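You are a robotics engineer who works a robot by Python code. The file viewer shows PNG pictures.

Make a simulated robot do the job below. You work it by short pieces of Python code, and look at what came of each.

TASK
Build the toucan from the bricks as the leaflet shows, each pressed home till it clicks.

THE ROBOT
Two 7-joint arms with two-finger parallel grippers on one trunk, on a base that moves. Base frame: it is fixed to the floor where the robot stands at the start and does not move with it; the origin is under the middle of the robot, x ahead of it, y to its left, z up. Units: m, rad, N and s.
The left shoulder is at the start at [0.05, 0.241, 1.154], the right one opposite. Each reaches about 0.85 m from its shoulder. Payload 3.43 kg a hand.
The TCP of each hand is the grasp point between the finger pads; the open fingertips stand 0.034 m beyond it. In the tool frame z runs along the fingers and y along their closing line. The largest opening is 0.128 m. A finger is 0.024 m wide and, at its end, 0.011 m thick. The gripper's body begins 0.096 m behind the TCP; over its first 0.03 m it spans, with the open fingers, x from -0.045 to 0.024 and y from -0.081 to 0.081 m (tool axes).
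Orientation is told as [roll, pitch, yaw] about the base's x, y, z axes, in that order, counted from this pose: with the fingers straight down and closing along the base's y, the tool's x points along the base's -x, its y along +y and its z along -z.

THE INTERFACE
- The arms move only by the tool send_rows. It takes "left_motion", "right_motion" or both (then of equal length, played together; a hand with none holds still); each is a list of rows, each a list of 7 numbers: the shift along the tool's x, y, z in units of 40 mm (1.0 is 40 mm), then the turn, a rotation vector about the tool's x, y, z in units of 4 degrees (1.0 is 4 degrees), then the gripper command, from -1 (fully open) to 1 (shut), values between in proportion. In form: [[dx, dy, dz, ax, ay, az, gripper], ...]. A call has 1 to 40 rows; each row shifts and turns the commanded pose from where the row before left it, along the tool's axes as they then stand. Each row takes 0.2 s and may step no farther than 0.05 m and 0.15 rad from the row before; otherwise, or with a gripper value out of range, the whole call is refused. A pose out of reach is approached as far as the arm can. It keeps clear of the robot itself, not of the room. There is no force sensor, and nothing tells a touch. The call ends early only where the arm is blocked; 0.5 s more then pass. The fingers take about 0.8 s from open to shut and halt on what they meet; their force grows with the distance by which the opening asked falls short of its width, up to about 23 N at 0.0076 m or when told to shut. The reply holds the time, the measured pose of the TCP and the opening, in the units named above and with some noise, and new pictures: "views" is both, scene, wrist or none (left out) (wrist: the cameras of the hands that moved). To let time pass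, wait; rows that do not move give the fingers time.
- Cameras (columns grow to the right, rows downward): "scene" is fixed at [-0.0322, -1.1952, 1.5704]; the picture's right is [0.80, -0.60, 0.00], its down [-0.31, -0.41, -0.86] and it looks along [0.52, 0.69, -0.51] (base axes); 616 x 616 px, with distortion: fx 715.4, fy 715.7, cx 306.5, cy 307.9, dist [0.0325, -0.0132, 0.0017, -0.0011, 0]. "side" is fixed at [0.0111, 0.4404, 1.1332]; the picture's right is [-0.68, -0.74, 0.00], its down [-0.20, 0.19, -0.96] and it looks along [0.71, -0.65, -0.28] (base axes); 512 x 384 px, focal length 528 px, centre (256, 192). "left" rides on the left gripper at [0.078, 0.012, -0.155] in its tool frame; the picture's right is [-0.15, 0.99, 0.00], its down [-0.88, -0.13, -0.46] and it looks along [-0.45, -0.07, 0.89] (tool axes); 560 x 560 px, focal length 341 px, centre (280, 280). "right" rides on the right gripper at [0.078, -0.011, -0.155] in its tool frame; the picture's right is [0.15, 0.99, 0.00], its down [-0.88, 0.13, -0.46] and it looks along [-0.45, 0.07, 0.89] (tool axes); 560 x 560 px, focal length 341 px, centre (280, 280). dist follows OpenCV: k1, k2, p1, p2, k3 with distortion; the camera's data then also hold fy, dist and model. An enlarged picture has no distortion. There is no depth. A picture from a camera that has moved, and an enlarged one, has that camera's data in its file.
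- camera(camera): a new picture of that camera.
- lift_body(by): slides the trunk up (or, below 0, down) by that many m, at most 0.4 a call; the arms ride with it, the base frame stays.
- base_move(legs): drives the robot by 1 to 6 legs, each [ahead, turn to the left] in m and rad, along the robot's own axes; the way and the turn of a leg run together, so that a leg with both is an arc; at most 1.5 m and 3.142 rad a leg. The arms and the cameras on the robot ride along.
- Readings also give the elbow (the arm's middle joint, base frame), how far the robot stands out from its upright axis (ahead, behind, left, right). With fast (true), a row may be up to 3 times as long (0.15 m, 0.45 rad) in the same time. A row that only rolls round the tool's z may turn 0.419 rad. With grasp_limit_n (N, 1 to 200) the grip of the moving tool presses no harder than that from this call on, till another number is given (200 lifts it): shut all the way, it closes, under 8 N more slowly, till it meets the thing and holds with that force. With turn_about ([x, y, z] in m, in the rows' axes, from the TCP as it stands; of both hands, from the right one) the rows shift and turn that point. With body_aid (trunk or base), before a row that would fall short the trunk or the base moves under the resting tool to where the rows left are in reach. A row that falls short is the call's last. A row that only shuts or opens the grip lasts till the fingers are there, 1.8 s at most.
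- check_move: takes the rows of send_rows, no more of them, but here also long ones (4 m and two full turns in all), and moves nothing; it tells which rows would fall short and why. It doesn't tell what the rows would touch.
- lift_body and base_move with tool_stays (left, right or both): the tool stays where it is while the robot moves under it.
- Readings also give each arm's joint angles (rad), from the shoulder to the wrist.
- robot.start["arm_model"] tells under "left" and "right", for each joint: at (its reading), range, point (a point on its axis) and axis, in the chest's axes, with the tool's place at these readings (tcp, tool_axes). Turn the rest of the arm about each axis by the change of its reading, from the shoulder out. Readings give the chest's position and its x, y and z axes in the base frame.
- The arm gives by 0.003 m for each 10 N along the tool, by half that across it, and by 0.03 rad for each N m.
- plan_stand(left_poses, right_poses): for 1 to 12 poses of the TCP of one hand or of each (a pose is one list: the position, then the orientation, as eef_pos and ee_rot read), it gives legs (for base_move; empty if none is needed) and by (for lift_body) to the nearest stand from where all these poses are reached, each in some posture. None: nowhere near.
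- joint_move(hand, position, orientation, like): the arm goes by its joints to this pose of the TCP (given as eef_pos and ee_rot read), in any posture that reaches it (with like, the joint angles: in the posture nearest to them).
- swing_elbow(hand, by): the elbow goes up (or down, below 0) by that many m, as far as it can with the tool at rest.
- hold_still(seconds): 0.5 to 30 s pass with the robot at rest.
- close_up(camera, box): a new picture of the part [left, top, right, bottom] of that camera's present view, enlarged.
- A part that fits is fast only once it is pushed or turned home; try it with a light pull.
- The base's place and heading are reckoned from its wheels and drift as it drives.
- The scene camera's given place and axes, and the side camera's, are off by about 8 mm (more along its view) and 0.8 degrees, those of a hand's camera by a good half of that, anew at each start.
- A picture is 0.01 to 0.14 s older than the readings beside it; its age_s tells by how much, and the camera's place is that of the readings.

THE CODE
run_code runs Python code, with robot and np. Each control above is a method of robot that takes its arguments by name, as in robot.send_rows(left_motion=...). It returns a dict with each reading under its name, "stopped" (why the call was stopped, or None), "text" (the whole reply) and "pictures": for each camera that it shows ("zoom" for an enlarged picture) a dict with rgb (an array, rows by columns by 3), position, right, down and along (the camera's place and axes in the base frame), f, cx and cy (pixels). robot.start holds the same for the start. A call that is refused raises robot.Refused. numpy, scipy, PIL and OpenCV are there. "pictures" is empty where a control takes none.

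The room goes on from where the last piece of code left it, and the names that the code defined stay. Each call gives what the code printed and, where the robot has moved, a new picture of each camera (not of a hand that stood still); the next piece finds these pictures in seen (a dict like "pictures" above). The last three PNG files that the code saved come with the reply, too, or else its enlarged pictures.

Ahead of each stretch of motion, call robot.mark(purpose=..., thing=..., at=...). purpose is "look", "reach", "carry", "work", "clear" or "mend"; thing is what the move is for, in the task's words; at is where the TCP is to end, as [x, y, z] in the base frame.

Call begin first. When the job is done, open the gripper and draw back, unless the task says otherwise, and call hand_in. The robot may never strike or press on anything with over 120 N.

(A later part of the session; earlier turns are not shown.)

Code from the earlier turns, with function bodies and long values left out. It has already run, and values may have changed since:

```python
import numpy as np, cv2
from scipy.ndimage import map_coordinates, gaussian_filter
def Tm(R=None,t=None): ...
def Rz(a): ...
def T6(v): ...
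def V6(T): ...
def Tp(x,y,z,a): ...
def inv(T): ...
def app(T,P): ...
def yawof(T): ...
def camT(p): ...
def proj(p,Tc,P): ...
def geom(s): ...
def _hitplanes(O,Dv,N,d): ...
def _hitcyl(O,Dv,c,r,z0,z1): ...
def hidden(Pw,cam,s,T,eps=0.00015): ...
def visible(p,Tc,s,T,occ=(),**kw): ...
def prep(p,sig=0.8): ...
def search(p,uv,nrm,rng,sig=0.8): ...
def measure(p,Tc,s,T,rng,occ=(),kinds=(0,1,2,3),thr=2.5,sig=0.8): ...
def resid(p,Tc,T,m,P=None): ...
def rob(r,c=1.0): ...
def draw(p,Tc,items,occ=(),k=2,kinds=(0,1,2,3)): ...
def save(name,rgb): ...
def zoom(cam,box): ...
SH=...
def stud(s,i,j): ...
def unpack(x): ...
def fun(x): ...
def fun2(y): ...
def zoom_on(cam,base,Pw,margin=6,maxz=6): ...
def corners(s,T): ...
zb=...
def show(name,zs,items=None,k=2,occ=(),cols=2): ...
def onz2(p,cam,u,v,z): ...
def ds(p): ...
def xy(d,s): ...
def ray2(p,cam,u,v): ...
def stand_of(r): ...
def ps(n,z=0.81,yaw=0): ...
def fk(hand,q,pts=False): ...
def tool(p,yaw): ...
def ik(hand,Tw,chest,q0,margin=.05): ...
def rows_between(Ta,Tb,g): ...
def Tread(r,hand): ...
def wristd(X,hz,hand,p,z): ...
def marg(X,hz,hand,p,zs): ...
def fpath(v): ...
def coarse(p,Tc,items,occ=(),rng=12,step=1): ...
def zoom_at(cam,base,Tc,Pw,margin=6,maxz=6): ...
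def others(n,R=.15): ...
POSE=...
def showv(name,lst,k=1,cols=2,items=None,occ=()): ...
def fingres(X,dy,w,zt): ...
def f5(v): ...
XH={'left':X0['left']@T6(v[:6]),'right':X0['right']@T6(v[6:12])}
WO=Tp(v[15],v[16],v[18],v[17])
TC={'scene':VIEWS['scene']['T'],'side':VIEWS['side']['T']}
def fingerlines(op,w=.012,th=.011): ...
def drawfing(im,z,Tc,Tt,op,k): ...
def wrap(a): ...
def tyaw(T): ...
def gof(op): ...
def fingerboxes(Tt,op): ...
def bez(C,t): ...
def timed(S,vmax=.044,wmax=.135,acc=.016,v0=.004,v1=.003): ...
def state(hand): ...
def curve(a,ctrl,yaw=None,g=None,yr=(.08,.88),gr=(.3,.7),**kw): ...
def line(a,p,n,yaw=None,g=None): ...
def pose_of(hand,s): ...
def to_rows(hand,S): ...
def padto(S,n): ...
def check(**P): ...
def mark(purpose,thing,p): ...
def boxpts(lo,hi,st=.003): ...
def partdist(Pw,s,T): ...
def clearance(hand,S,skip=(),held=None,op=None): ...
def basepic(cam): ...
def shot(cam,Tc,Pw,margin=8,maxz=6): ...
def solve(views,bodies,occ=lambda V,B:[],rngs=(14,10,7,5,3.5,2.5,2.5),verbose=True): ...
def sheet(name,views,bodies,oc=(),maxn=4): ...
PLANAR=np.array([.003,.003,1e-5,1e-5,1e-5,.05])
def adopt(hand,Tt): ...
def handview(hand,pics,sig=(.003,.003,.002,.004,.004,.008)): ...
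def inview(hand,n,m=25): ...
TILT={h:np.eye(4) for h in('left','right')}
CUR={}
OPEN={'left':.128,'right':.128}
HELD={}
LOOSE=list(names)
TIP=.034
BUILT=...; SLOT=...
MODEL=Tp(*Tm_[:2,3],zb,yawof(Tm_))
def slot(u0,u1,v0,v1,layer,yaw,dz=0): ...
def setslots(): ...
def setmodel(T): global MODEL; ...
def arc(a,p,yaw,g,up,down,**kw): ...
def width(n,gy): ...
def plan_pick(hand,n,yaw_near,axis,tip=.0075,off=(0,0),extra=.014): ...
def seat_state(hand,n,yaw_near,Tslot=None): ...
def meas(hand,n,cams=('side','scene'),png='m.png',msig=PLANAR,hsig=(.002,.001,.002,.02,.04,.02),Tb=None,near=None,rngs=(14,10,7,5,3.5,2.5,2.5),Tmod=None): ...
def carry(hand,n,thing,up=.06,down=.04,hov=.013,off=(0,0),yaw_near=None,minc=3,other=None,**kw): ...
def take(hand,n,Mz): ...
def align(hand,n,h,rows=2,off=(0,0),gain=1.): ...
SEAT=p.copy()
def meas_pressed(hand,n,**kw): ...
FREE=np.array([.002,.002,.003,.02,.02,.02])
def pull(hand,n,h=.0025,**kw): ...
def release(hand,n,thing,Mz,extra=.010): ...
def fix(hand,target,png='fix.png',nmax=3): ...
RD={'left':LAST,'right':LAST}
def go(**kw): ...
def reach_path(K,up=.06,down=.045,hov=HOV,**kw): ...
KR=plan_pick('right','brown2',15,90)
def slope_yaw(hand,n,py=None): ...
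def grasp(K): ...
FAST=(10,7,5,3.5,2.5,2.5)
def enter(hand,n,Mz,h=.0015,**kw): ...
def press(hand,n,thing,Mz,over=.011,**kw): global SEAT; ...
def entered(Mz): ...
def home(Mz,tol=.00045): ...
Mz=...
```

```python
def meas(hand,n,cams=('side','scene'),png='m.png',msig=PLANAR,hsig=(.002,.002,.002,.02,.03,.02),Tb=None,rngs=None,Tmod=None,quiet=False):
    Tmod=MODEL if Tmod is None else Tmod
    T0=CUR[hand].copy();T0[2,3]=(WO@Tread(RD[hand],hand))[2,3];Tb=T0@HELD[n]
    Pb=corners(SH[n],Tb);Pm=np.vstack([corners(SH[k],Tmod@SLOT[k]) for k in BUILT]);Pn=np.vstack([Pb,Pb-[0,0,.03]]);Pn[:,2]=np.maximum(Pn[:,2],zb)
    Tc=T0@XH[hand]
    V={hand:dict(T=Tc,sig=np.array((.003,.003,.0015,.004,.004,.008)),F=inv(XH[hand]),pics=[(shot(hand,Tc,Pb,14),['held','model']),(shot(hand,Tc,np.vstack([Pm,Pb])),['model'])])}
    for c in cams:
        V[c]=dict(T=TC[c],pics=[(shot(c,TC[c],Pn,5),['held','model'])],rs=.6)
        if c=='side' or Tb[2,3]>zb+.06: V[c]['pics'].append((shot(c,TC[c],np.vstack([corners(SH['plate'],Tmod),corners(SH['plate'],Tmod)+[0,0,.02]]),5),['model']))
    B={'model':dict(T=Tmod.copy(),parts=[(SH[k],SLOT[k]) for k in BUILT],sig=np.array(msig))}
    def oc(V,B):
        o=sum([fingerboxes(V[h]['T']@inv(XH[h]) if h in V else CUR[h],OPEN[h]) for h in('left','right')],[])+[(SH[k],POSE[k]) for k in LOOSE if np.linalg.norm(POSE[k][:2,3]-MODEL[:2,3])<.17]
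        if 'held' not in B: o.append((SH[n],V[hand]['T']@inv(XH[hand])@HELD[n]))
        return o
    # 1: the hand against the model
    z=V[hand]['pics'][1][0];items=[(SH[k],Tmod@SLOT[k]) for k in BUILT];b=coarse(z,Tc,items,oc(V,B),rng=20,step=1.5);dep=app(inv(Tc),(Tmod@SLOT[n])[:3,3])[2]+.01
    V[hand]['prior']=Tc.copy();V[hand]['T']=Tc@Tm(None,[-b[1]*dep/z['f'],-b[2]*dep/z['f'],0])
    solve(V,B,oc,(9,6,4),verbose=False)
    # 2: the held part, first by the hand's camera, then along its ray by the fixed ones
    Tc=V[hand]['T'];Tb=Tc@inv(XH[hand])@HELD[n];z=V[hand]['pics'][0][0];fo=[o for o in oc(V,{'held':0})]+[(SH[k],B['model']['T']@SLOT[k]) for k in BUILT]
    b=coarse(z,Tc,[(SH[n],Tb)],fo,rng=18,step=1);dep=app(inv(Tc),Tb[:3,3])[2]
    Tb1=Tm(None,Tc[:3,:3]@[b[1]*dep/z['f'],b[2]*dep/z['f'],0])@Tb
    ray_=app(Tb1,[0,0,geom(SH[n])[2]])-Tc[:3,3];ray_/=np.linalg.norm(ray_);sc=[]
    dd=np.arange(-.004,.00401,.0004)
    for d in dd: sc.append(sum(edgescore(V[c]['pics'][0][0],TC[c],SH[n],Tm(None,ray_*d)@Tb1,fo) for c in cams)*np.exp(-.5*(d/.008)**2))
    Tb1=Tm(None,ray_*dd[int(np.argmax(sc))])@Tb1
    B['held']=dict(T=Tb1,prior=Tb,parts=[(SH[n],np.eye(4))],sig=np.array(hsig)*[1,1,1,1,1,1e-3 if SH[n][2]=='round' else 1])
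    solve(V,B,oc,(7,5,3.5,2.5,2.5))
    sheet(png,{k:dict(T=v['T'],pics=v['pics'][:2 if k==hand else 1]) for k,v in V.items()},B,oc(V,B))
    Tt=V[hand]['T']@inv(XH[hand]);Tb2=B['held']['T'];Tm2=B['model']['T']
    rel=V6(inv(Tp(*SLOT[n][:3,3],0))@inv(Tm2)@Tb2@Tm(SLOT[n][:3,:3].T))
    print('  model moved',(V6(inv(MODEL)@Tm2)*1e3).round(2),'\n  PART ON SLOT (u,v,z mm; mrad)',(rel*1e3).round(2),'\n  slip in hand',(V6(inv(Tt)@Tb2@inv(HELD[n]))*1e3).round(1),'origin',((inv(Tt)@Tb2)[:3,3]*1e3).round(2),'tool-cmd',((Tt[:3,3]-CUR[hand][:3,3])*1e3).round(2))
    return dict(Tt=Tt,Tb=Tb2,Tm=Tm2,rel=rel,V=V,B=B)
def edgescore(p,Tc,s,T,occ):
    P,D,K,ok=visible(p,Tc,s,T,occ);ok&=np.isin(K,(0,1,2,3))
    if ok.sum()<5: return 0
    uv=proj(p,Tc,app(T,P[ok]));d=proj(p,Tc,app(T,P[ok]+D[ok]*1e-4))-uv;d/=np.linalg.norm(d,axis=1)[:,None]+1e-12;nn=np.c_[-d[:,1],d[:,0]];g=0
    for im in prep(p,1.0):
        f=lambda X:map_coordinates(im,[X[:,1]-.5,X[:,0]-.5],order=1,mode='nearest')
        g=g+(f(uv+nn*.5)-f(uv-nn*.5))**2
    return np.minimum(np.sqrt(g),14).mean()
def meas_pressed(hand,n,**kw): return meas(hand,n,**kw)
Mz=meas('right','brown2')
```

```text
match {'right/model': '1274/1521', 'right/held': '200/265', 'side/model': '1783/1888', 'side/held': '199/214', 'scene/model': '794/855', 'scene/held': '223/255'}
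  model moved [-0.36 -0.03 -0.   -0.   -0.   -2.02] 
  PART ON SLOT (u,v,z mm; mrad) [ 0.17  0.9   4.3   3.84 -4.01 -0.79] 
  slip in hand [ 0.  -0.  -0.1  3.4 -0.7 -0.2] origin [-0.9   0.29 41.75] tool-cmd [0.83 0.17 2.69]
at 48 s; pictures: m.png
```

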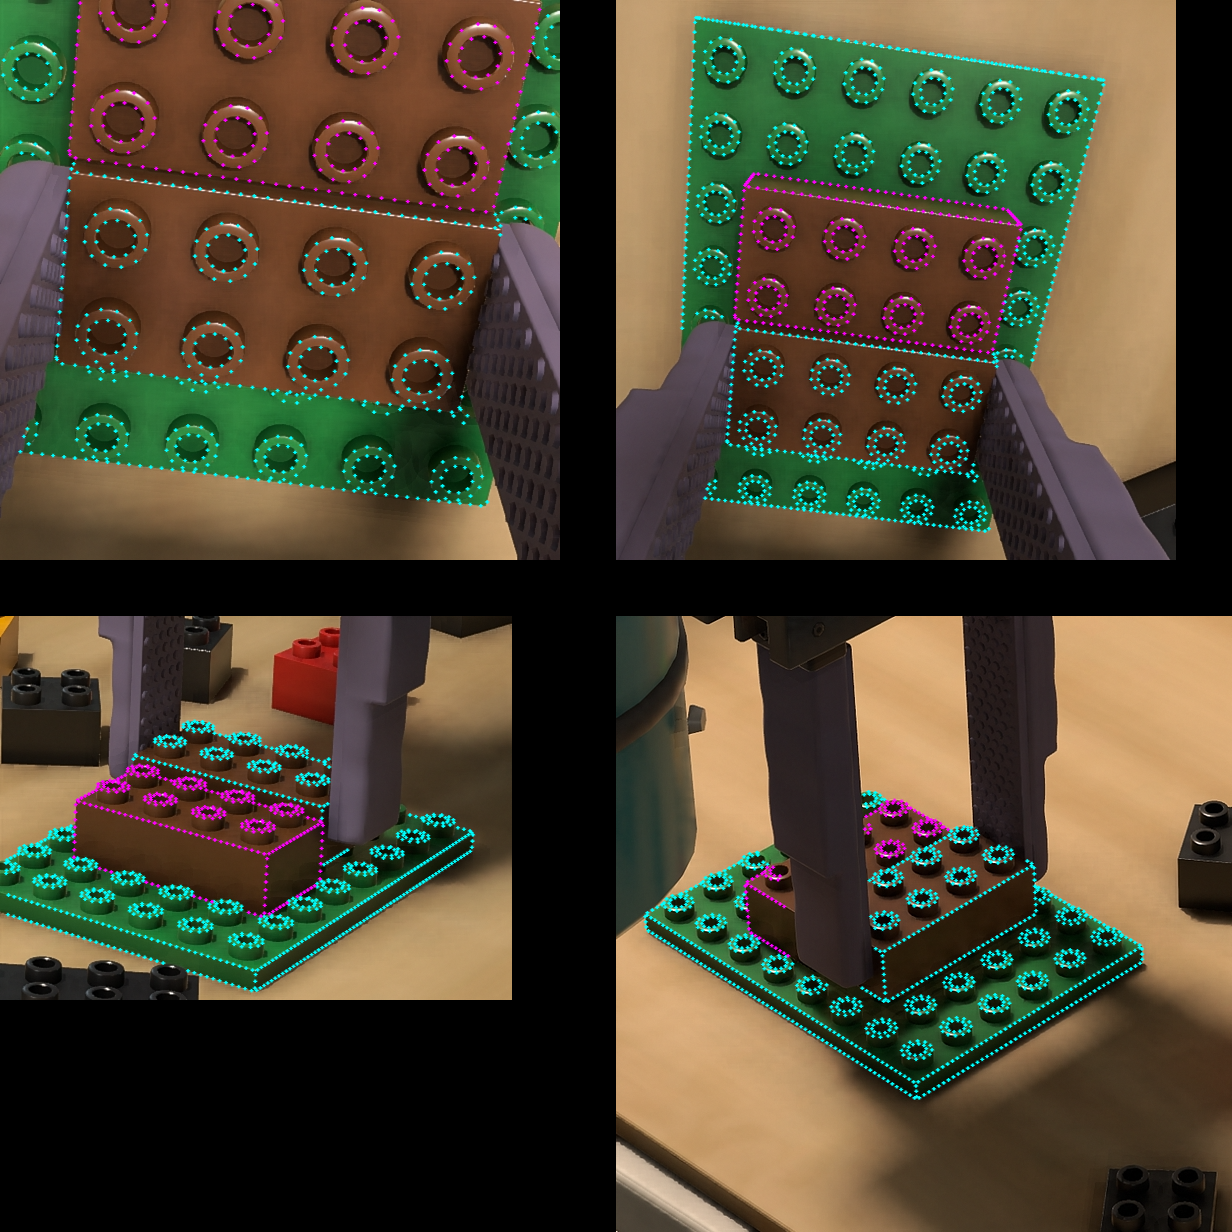

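```python
def nudge(hand,n,Mz,gain=1.,load=.0012,**kw):
    setmodel(Mz['Tm']);a=state(hand);d=-gain*MODEL[:3,:3]@[*Mz['rel'][:2],0];zt=Mz['Tt'][2,3]-load
    S=np.array([np.r_[a[:2]+d[:2]*.5,zt+.0004,a[3:]],np.r_[a[:2]+d[:2],zt,a[3:]],np.r_[a[:2]+d[:2],zt-.0005,a[3:]]])
    go(**{hand:S});return meas(hand,n,**kw)
Mz=nudge('right','brown2',Mz)
```

```text
right t 49.1 rows 3 read-cmd mm [-0.8  1.9 -1. ] mrad [1. 0. 1.] open 0.0628 q [ 0.92  0.14 -1.5   1.79 -2.21  1.67 -0.02] chest 1.2252
  match {'right/model': '1274/1510', 'right/held': '201/264', 'side/model': '1784/1880', 'side/held': '204/222', 'scene/model': '758/852', 'scene/held': '216/255'}
  model moved [ 0.68  0.31 -0.    0.   -0.   -1.  ] 
  PART ON SLOT (u,v,z mm; mrad) [ 0.19  0.02  3.54  3.82 -4.32  0.48] 
  slip in hand [-0.  -0.  -0.1  3.4 -0.6 -0.3] origin [-0.91  0.3  41.78] tool-cmd [ 1.26 -0.61  0.97]
at 49 s; pictures: scene, side, m.png
```

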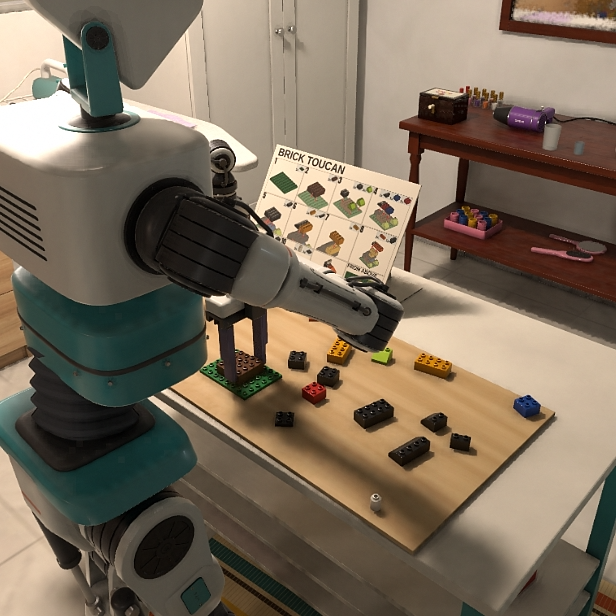

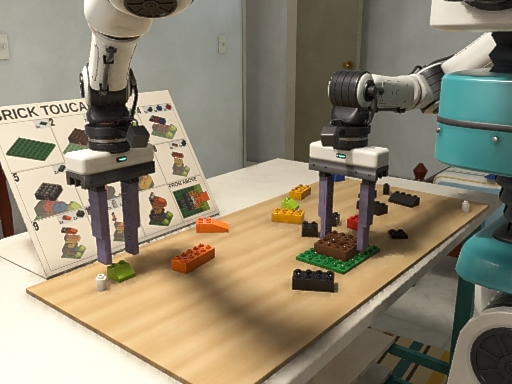

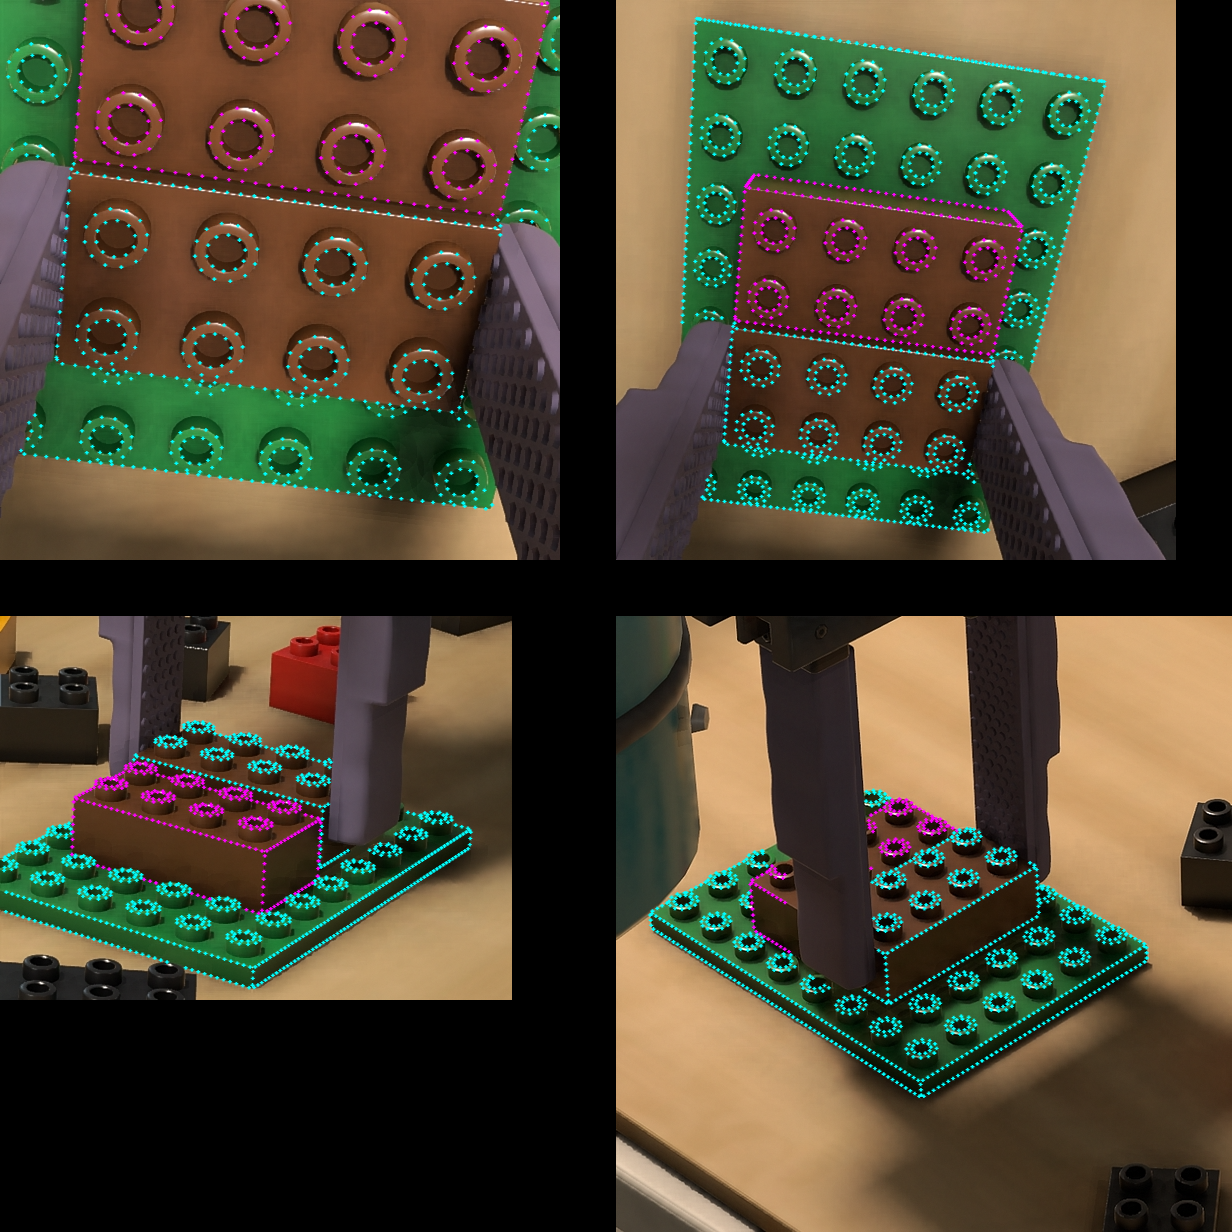

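```python
def pull(hand,n,h=.0025,**kw):
    a=state(hand);go(**{hand:line(a,[*a[:2],SEAT[2]+h],3)})
    return meas(hand,n,Tmod=Tm(None,[0,0,h])@MODEL,msig=FREE,**kw)
def holds(Mz): return home(Mz) and Mz['Tb'][2,3]-(MODEL@SLOT[Mz['n']])[2,3]>.001
def finish(hand,n,thing,Mz,over=.011,**kw):
    Mz=press(hand,n,thing,Mz,over,**kw)
    if not home(Mz): print('NOT HOME');return Mz,False
    setmodel(Mz['Tm']);Mz=pull(hand,n,**kw);Mz['n']=n;ok=holds(Mz);print('HOLDS' if ok else 'CHECK THE PULL');return Mz,ok
Mz,ok=finish('right','brown2','second brown brick',Mz)
```

```text
(resting on the studs)
  tool-cmd [ 1.26 -0.61  0.97]
right t 50.2 rows 5 read-cmd mm [ 0.1  1.2 -9.9] mrad [-3. -1.  1.] open 0.0628 q [ 0.92  0.13 -1.51  1.78 -2.22  1.66 -0.03] chest 1.225
  match {'right/model': '1280/1532', 'right/held': '195/260', 'side/model': '1739/1846', 'side/held': '161/185', 'scene/model': '761/844', 'scene/held': '218/251'}
  model moved [-0.08 -0.03 -0.   -0.   -0.   -0.06] 
  PART ON SLOT (u,v,z mm; mrad) [ 0.13  0.02  0.05  2.25 -5.99  0.27] 
  slip in hand [-0.   0.1 -0.1  6.8 -2.8 -0.2] origin [-0.9   0.28 41.67] tool-cmd [ 1.17 -0.38 10.94]
right t 51.2 rows 3 read-cmd mm [-0.9 -2.3 -0.1] mrad [0. 0. 0.] open 0.0628 q [ 0.92  0.14 -1.51  1.79 -2.21  1.67 -0.02] chest 1.2237
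  match {'right/model': '1281/1536', 'right/held': '204/260', 'side/model': '910/1852', 'side/held': '95/184', 'scene/model': '394/842', 'scene/held': '118/250'}
  model moved [-0.19 -0.94  2.55 -5.86  1.19 -0.76] 
  PART ON SLOT (u,v,z mm; mrad) [ 0.12  0.08  0.08  4.21 -8.36  1.79] 
  slip in hand [ 0.1  0.1 -0.3  7.6 -5.2 -1.8] origin [-0.93  0.29 41.48] tool-cmd [ 0.42 -0.33 -0.18]
HOLDS
at 51 s; pictures: scene, right, side, m.png
```

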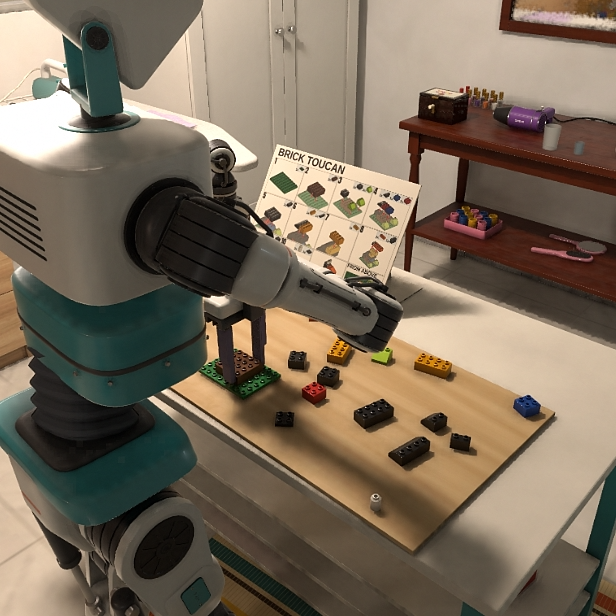

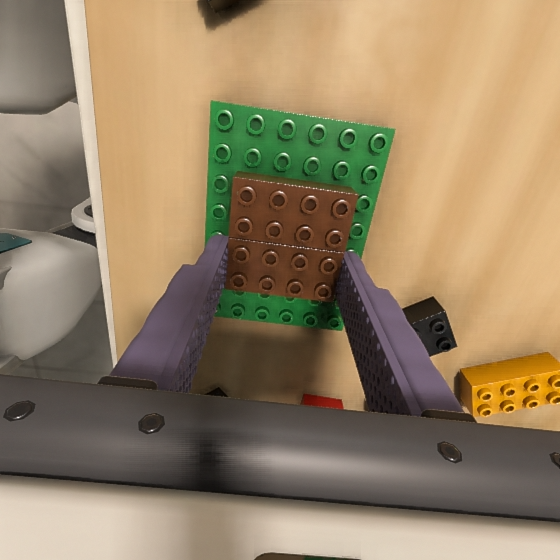

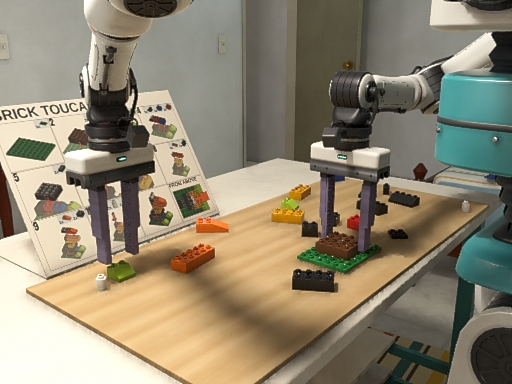

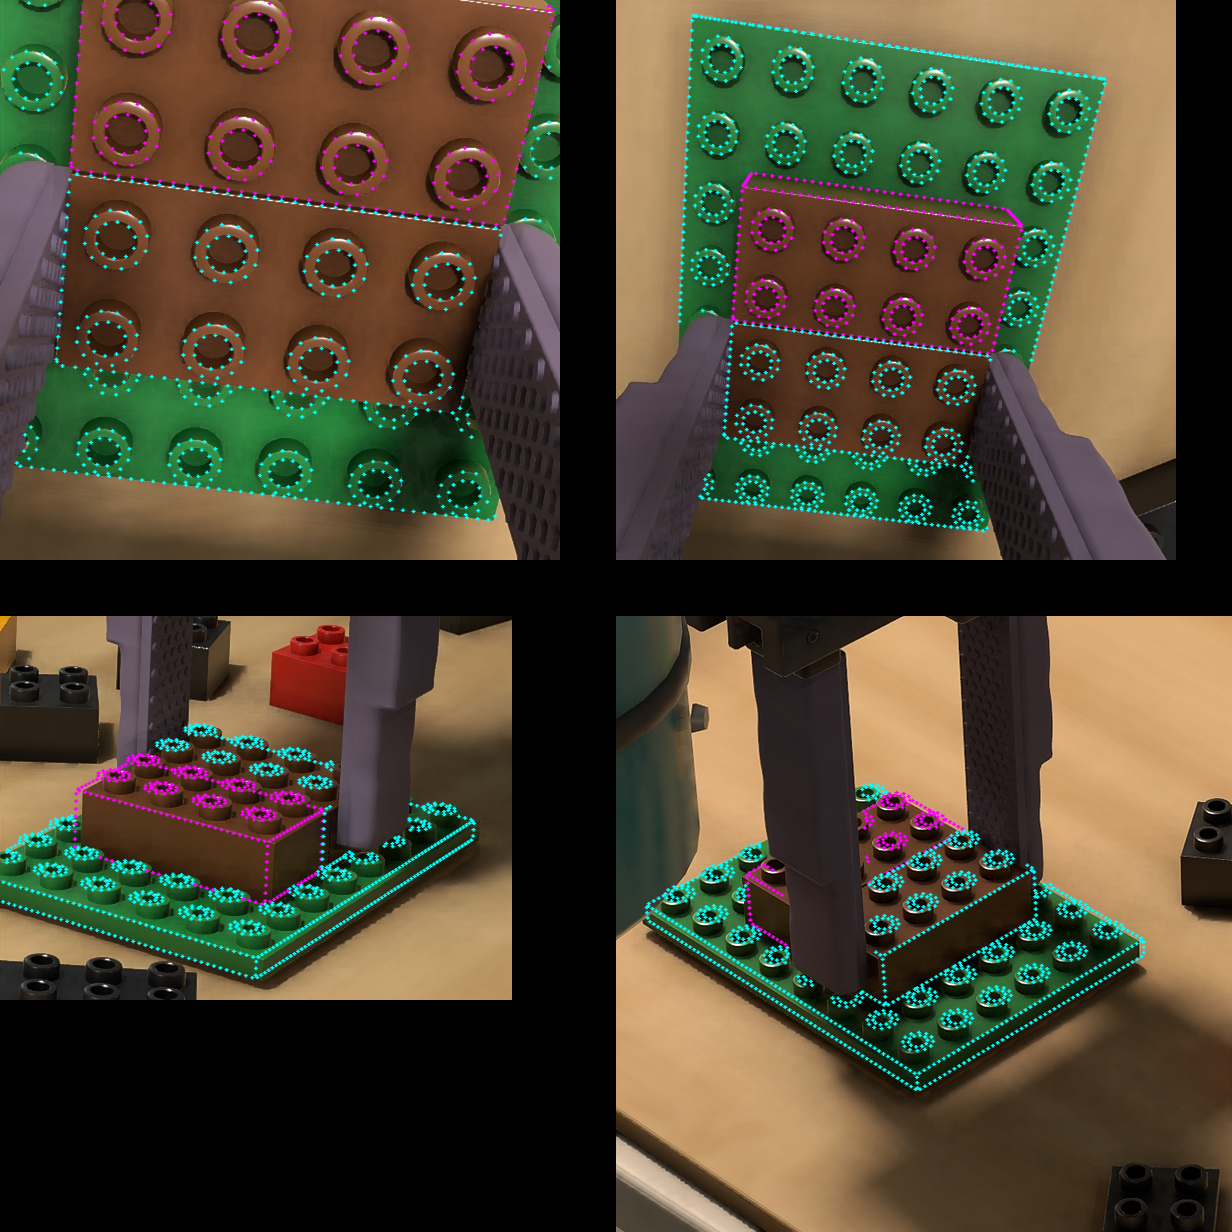

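```python
def find_model(Tmod,pics,occ,extra=()):
    """coarse shift of the whole model from the fixed cameras"""
    items=[(SH[k],Tmod@SLOT[k]) for k in list(BUILT)+list(extra)];c0=app(Tmod,[0,0,.015]);A=[];b_=[]
    for c,z in pics:
        b=coarse(z,TC[c],items,occ,rng=15,step=1)
        J=np.array([(proj(z,TC[c],c0+e*1e-4)-proj(z,TC[c],c0))/1e-4 for e in np.eye(3)]).T;A.append(J);b_+=list(b[1:])
    d=np.linalg.lstsq(np.vstack(A+[np.eye(3)*100]),np.r_[b_,0,0,0],rcond=None)[0]
    return d
_meas=meas
def meas(hand,n,cams=('side','scene'),Tmod=None,msig=PLANAR,**kw):
    Tmod=MODEL if Tmod is None else Tmod
    Pm=np.vstack([corners(SH['plate'],Tmod),corners(SH['plate'],Tmod)+[0,0,.03]])
    occ=sum([fingerboxes(CUR[h],OPEN[h]) for h in('left','right')],[])+[(SH[n],CUR[hand]@HELD[n])]+[(SH[k],POSE[k]) for k in LOOSE if np.linalg.norm(POSE[k][:2,3]-MODEL[:2,3])<.17]
    d=find_model(Tmod,[(c,shot(c,TC[c],Pm,5)) for c in cams],occ)
    if msig is PLANAR: d[2]=0
    keep=CUR[hand].copy()
    if msig is FREE: CUR[hand]=Tm(None,[d[0],d[1],0])@keep
    try: return _meas(hand,n,cams=cams,Tmod=Tm(None,d)@Tmod,msig=msig,**kw)
    finally: CUR[hand]=keep
Mz=meas('right','brown2',Tmod=Tm(None,[0,0,.002])@MODEL,msig=FREE);Mz['n']='brown2';print(holds(Mz))
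```

```text
match {'right/model': '1282/1537', 'right/held': '204/260', 'side/model': '1742/1848', 'side/held': '166/185', 'scene/model': '741/844', 'scene/held': '215/250'}
  model moved [-0.15 -2.96  2.72 -2.78  0.31  0.54] 
  PART ON SLOT (u,v,z mm; mrad) [ 0.08  0.02  0.05  0.86 -5.38  0.49] 
  slip in hand [-0.   0.2 -0.3  9.8 -2.5 -0.8] origin [-0.89  0.23 41.51] tool-cmd [ 1.45 -0.35  0.  ]
True
at 51 s; pictures: m.png
```

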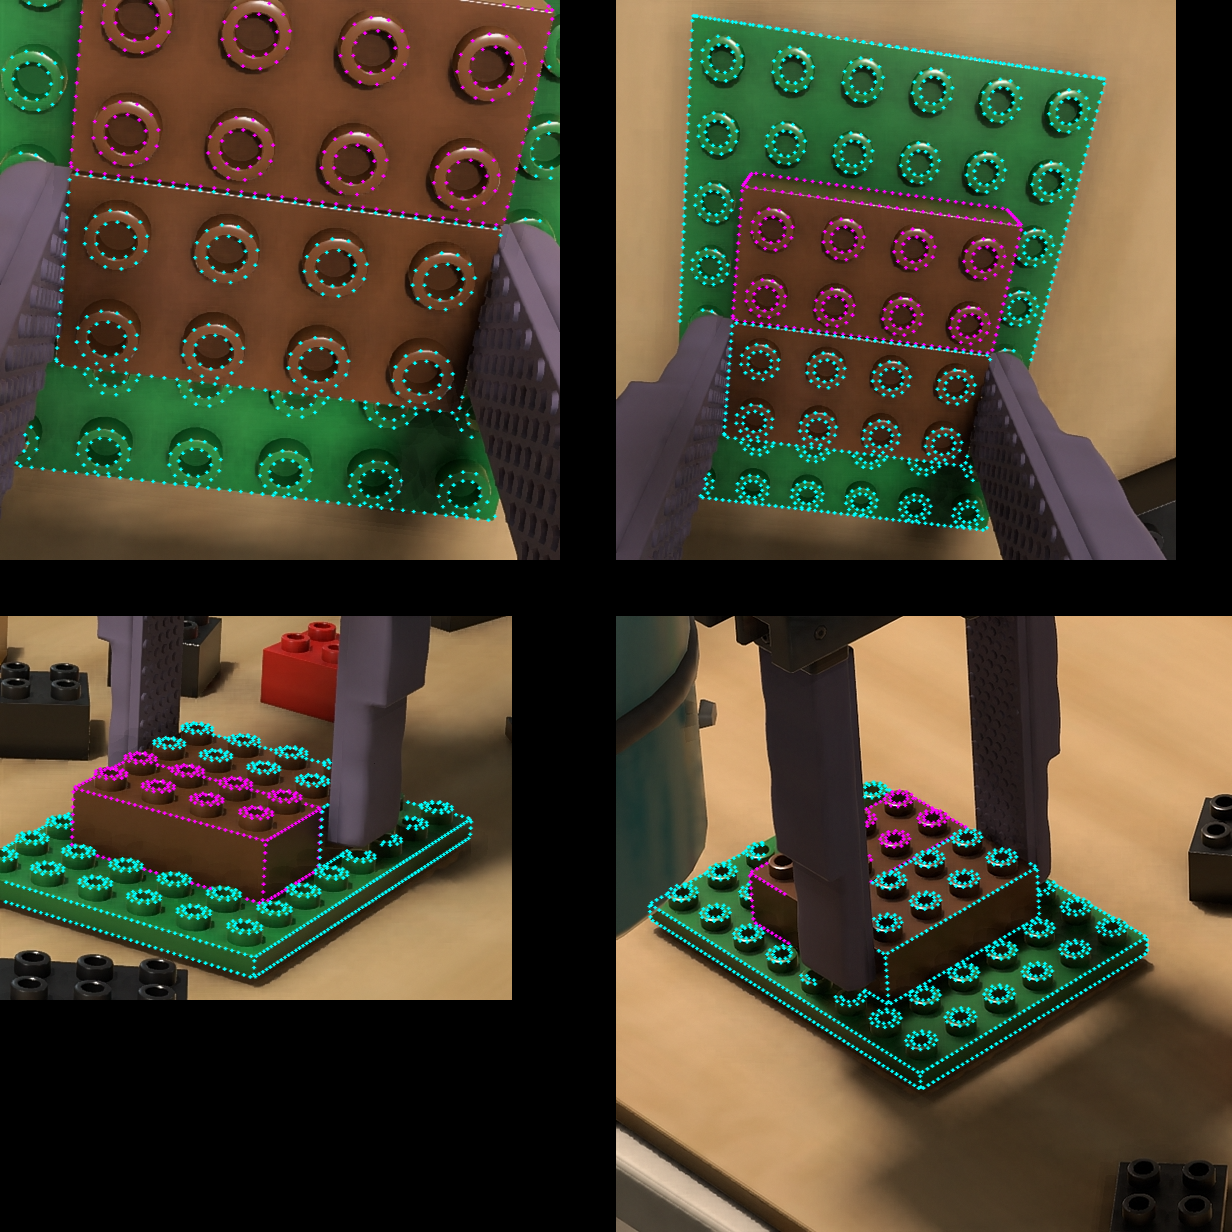

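```python
def plan_pick(hand,n,yaw_near,axis=None,tip=.0075,off=(0,0),extra=.012):
    """axis: 0 closes along the part's y, 90 along its x, None whichever is nearer"""
    per=np.pi if axis is not None else np.pi/2
    y0=yawof(POSE[n])+np.radians(axis or 0);k=np.round((np.radians(yaw_near)-y0)/per);yaw=y0+k*per
    if SH[n][2]=='round': yaw=np.radians(yaw_near);POSE[n]=Tp(*POSE[n][:3,3],yaw)
    w=width(n,yaw-yawof(POSE[n]))
    return dict(n=n,hand=hand,p=app(POSE[n],[*off,tip+TIP]),yaw=yaw,g=gof(w+extra),w=w)
release('right','brown2','second brown brick',Mz)
KR=plan_pick('right','bk22a',-81);SR=reach_path(KR,up=.05,down=.03,yr=(.35,.9),gr=(.35,.7))
print(check(right=SR))
```

```text
tool seen-cmd mm [-0.38 -1.74 -0.  ] mrad [-4.1  1.7  3.1]
right t 52.8 rows 1 read-cmd mm [ 0.4  0.7 -0.5] mrad [-1.  0. -3.] open 0.0739 q [ 0.92  0.14 -1.51  1.79 -2.21  1.66 -0.02] chest 1.2239
right bk22a 10 turn 35 path {'plate': (2.9, 0), 'brown1': (6.0, 0), 'brown2': (5.1, 0), 'bk22a': (11.7, 10)}
   at grasp {'bk22a': (6.3, 0)}
every row is in reach
at 53 s; pictures: scene, right, side
```

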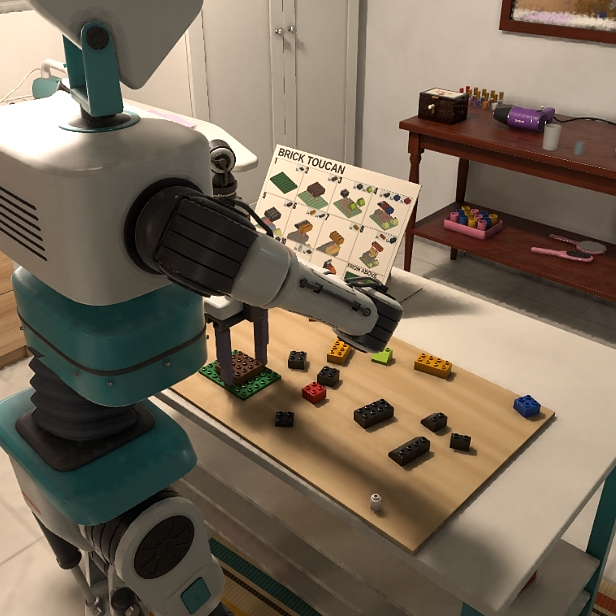

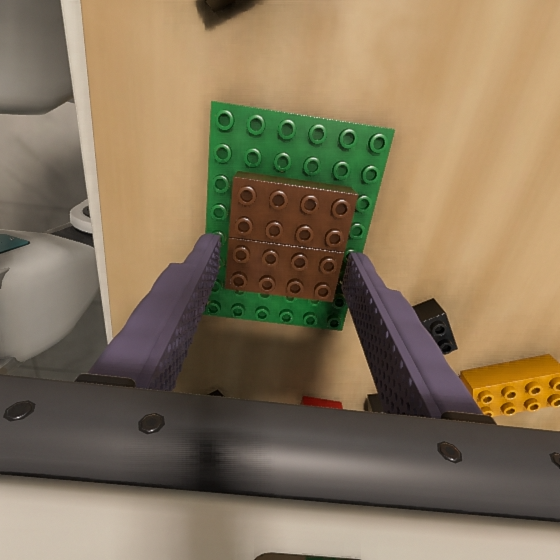

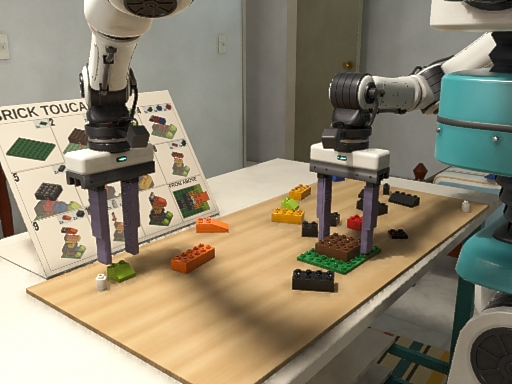

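```python
def release(hand,n,thing,Mz,extra=.010):
    lift=max(0,(Mz['Tb'][2,3]-(MODEL@SLOT[n])[2,3])-.0001);a=state(hand);mark('clear',thing,a[:3]-[0,0,lift])
    go(quiet=True,**{hand:line(a,a[:3]-[0,0,lift+.0003],2)})
    s_=state(hand);s_[4]=gof(OPEN[hand]+.001+extra);go(quiet=True,**{hand:np.array([s_])})
    BUILT.append(n);setmodel(MODEL);locate()
def locate(png=None,cams=('side','scene'),msig=PLANAR):
    Pm=np.vstack([corners(SH[k],MODEL@SLOT[k]) for k in BUILT]+[corners(SH['plate'],MODEL)+[0,0,.03]])
    occ=sum([fingerboxes(CUR[h],OPEN[h]) for h in('left','right')],[])+[(SH[k],POSE[k]) for k in LOOSE if np.linalg.norm(POSE[k][:2,3]-MODEL[:2,3])<.17]
    pics=[(c,shot(c,TC[c],Pm,5)) for c in cams];d=find_model(MODEL,pics,occ);d[2]=0
    V={c:dict(T=TC[c],pics=[(z,['model'])],rs=.6) for c,z in pics};B={'model':dict(T=Tm(None,d)@MODEL,parts=[(SH[k],SLOT[k]) for k in BUILT],sig=msig)}
    q=solve(V,B,lambda V,B:occ,(8,5,4,2.5),verbose=False)
    if png: sheet(png,V,B,occ)
    print('  located: moved',(V6(inv(MODEL)@B['model']['T'])*1e3).round(2),'at',ds(B['model']['T'][:3,3]),list(q.values()));setmodel(B['model']['T'])
locate()
mark('reach','black 2x2 brick',KR['p']);go(right=SR);fix('right','bk22a')
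grasp(KR)
carry('right','bk22a','black 2x2 brick',up=.06,down=.05,off=(-.005,0))
Mz=meas('right','bk22a')
```

```text
located: moved [-0.11  0.55 -0.    0.   -0.    0.2 ] at [ 0.5022 -0.3213] [[1048, 1118], [977, 1103]]
right t 55.2 rows 10 read-cmd mm [-1.2  3.7  0.1] mrad [ 2.  4. -2.] open 0.0439 q [ 1.1   0.21 -1.49  1.56 -2.02  1.54 -0.88] chest 1.2239
  match {'right/bk22a': '146/188', 'right/yela': '165/197', 'right/red': '149/187'}
  tool seen-cmd mm [-1.32  2.37 -0.13] mrad [0.5 0.7 1.7]
right t 57.0 rows 1 read-cmd mm [ 1.3  1.9 -0.5] mrad [ 2.  3. -9.] open 0.0306 q [ 1.07  0.2  -1.52  1.53 -2.05  1.5  -0.9 ] chest 1.2239
11 every row is in reach {'brown1': (5.6, 9), 'plate': (8.8, 11)} turn -35
right t 59.7 rows 11 read-cmd mm [ 1.8 -0.5  0.7] mrad [ 2. -1. -9.] open 0.0306 q [ 0.96 -0.08 -1.53  1.59 -2.18  1.66  0.  ] chest 1.2239
  match {'right/model': '577/639', 'right/held': '125/175', 'side/model': '1394/1660', 'side/held': '109/132', 'scene/model': '1084/1259', 'scene/held': '91/102'}
  model moved [ 0.18 -0.01 -0.   -0.   -0.   -0.04] 
  PART ON SLOT (u,v,z mm; mrad) [-4.68 -1.18 12.37 -1.5  -4.51  6.08] 
  slip in hand [-0.1  0.4 -0.2  2.6 -5.4  0.6] origin [-0.3   0.26 41.25] tool-cmd [-1.44 -0.46 -0.88]
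at 60 s; pictures: scene, right, side, fix.png, m.png
```

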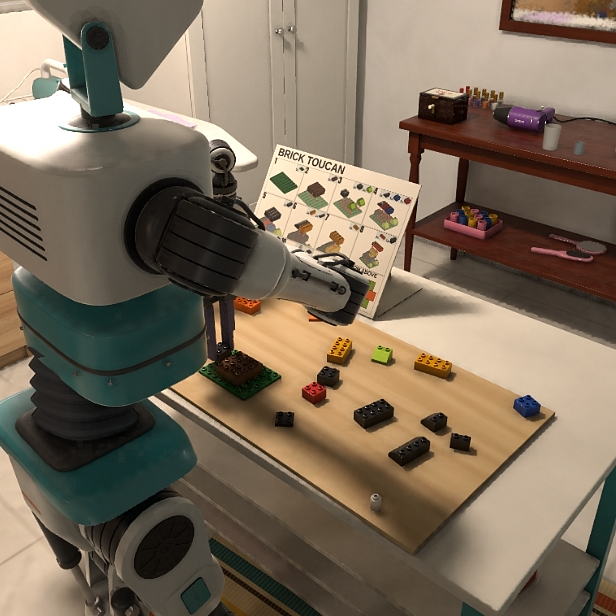

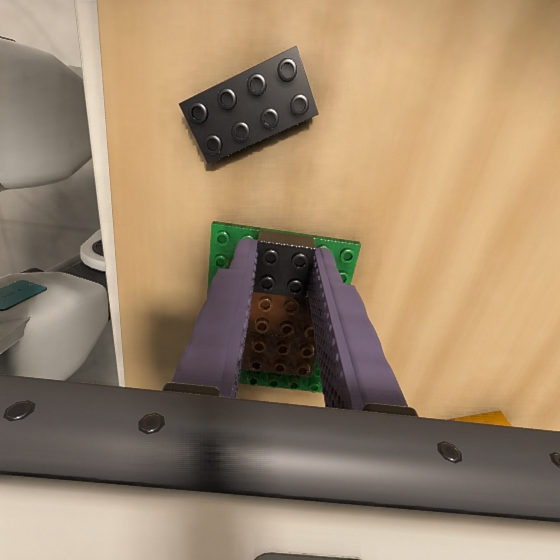

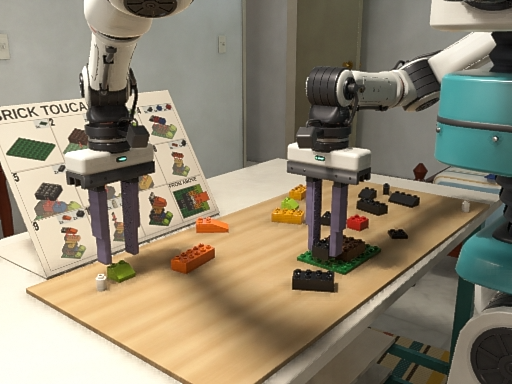

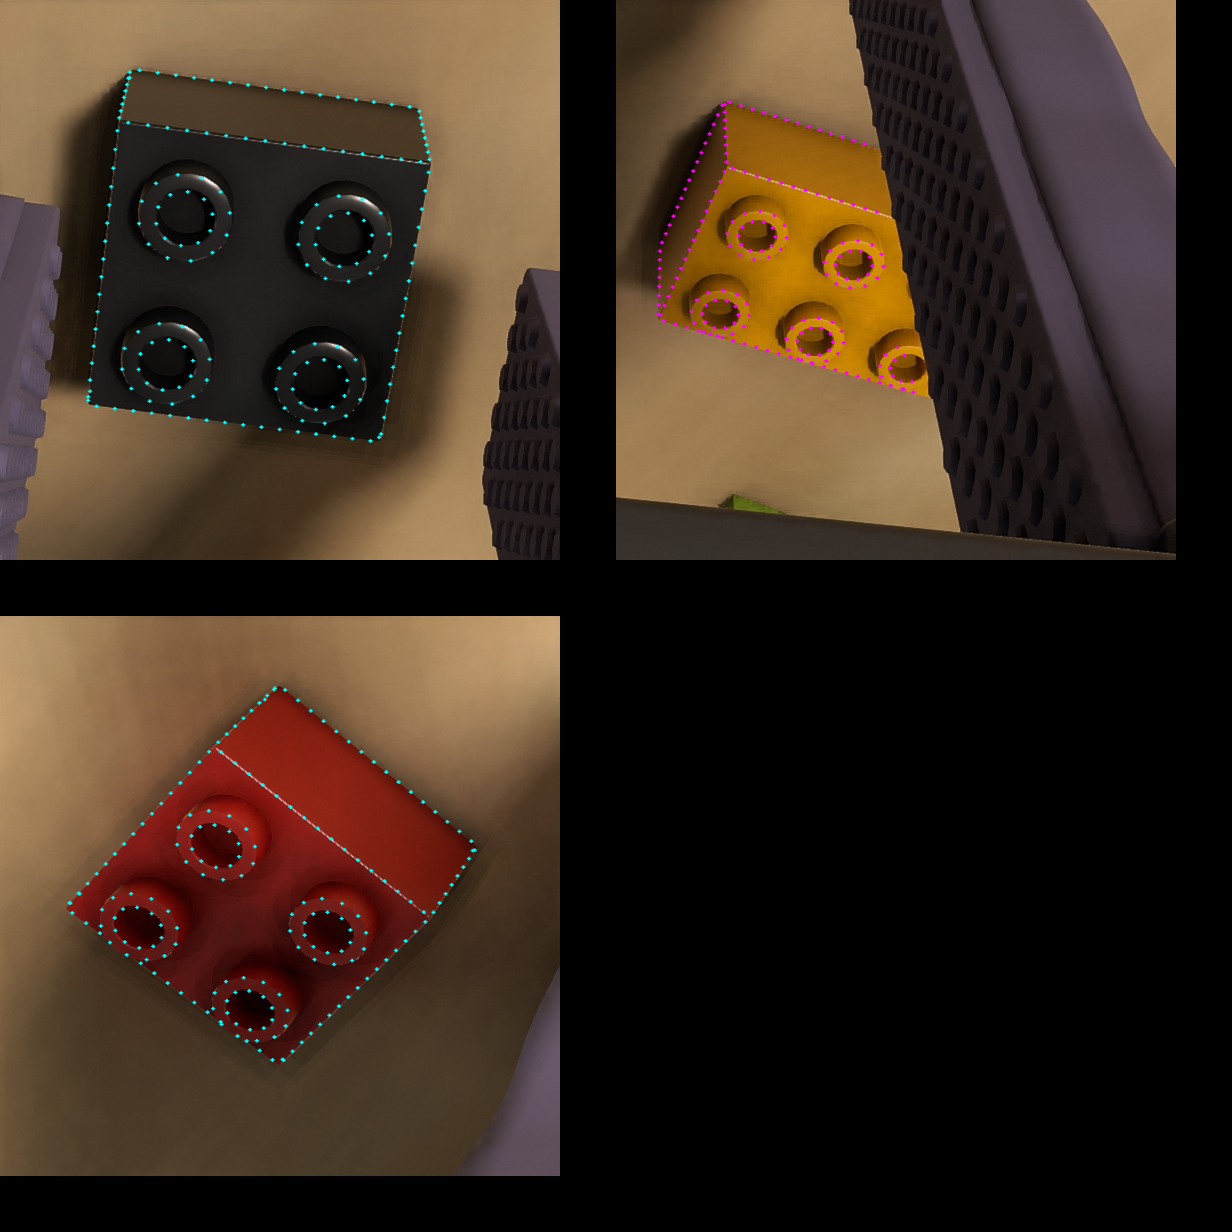

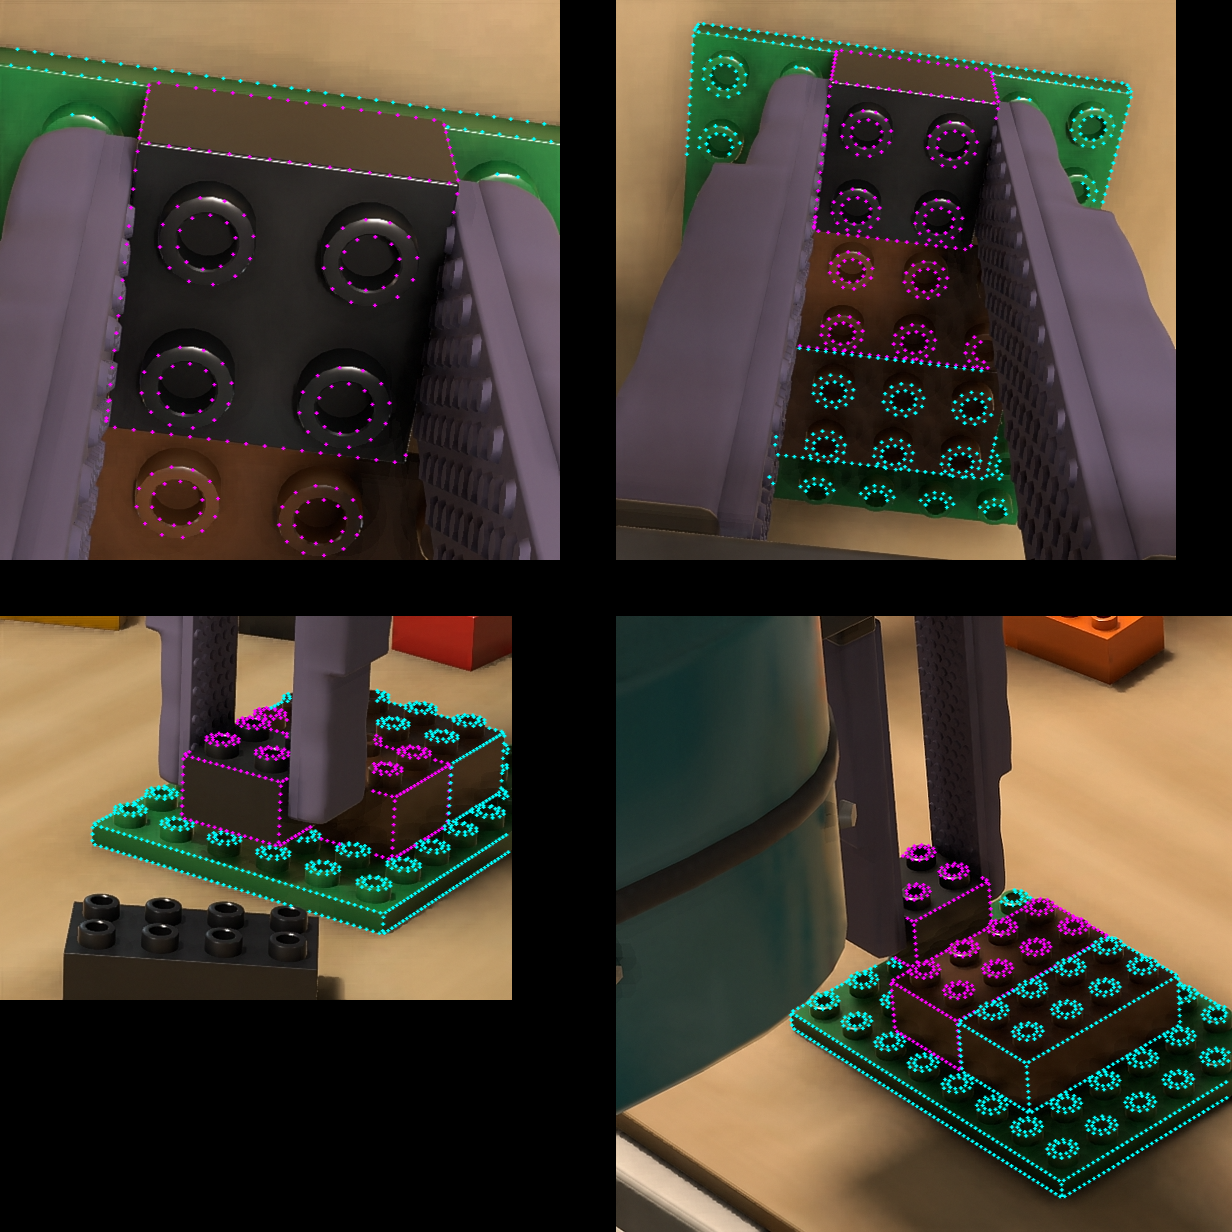

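```python
def lower(hand,n,Mz,h=.0028,off=(0,0),**kw):
    take(hand,n,Mz);a=state(hand);p,y=seat_state(hand,n,a[3]);p=p+MODEL[:3,:3]@[*off,0];z0=a[2]-p[2]
    S=[np.r_[a[:2]+.6*(p[:2]-a[:2]),a[2]-.0008,a[3]+.6*(y-a[3]),1],np.r_[p[:2],a[2]-.002,y,1]]
    for z in np.linspace(z0-.002,h,4)[1:]: S.append(np.r_[p[:2],p[2]+z,y,1])
    go(**{hand:np.array(S)});return meas(hand,n,**kw)
def entered(Mz): return np.abs(Mz['rel'][:2]).max()<.00045 and Mz['rel'][2]<.0039
Mz=lower('right','bk22a',Mz)
if entered(Mz): Mz,ok=finish('right','bk22a','black 2x2 brick',Mz,over=.009)
```

```text
tool seen-cmd mm [-0.24 -1.49  0.88] mrad [-1.1  0.9 -6.7]
right t 61.0 rows 5 read-cmd mm [ 1.   1.3 -1.6] mrad [ 2. -1. -1.] open 0.0306 q [ 0.95 -0.07 -1.54  1.59 -2.18  1.65  0.  ] chest 1.2239
  match {'right/model': '595/663', 'right/held': '129/175', 'side/model': '1336/1556', 'side/held': '103/131', 'scene/model': '1051/1246', 'scene/held': '73/88'}
  model moved [ 0.   -0.   -0.   -0.   -0.    0.14] 
  PART ON SLOT (u,v,z mm; mrad) [ 0.    0.28  4.68 -1.53 -2.54 -1.38] 
  slip in hand [-0.   0.  -0.   1.4  0.9 -0.6] origin [-0.25  0.24 41.23] tool-cmd [ 0.28 -0.02  1.86]
at 61 s; pictures: scene, right, side, m.png
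```

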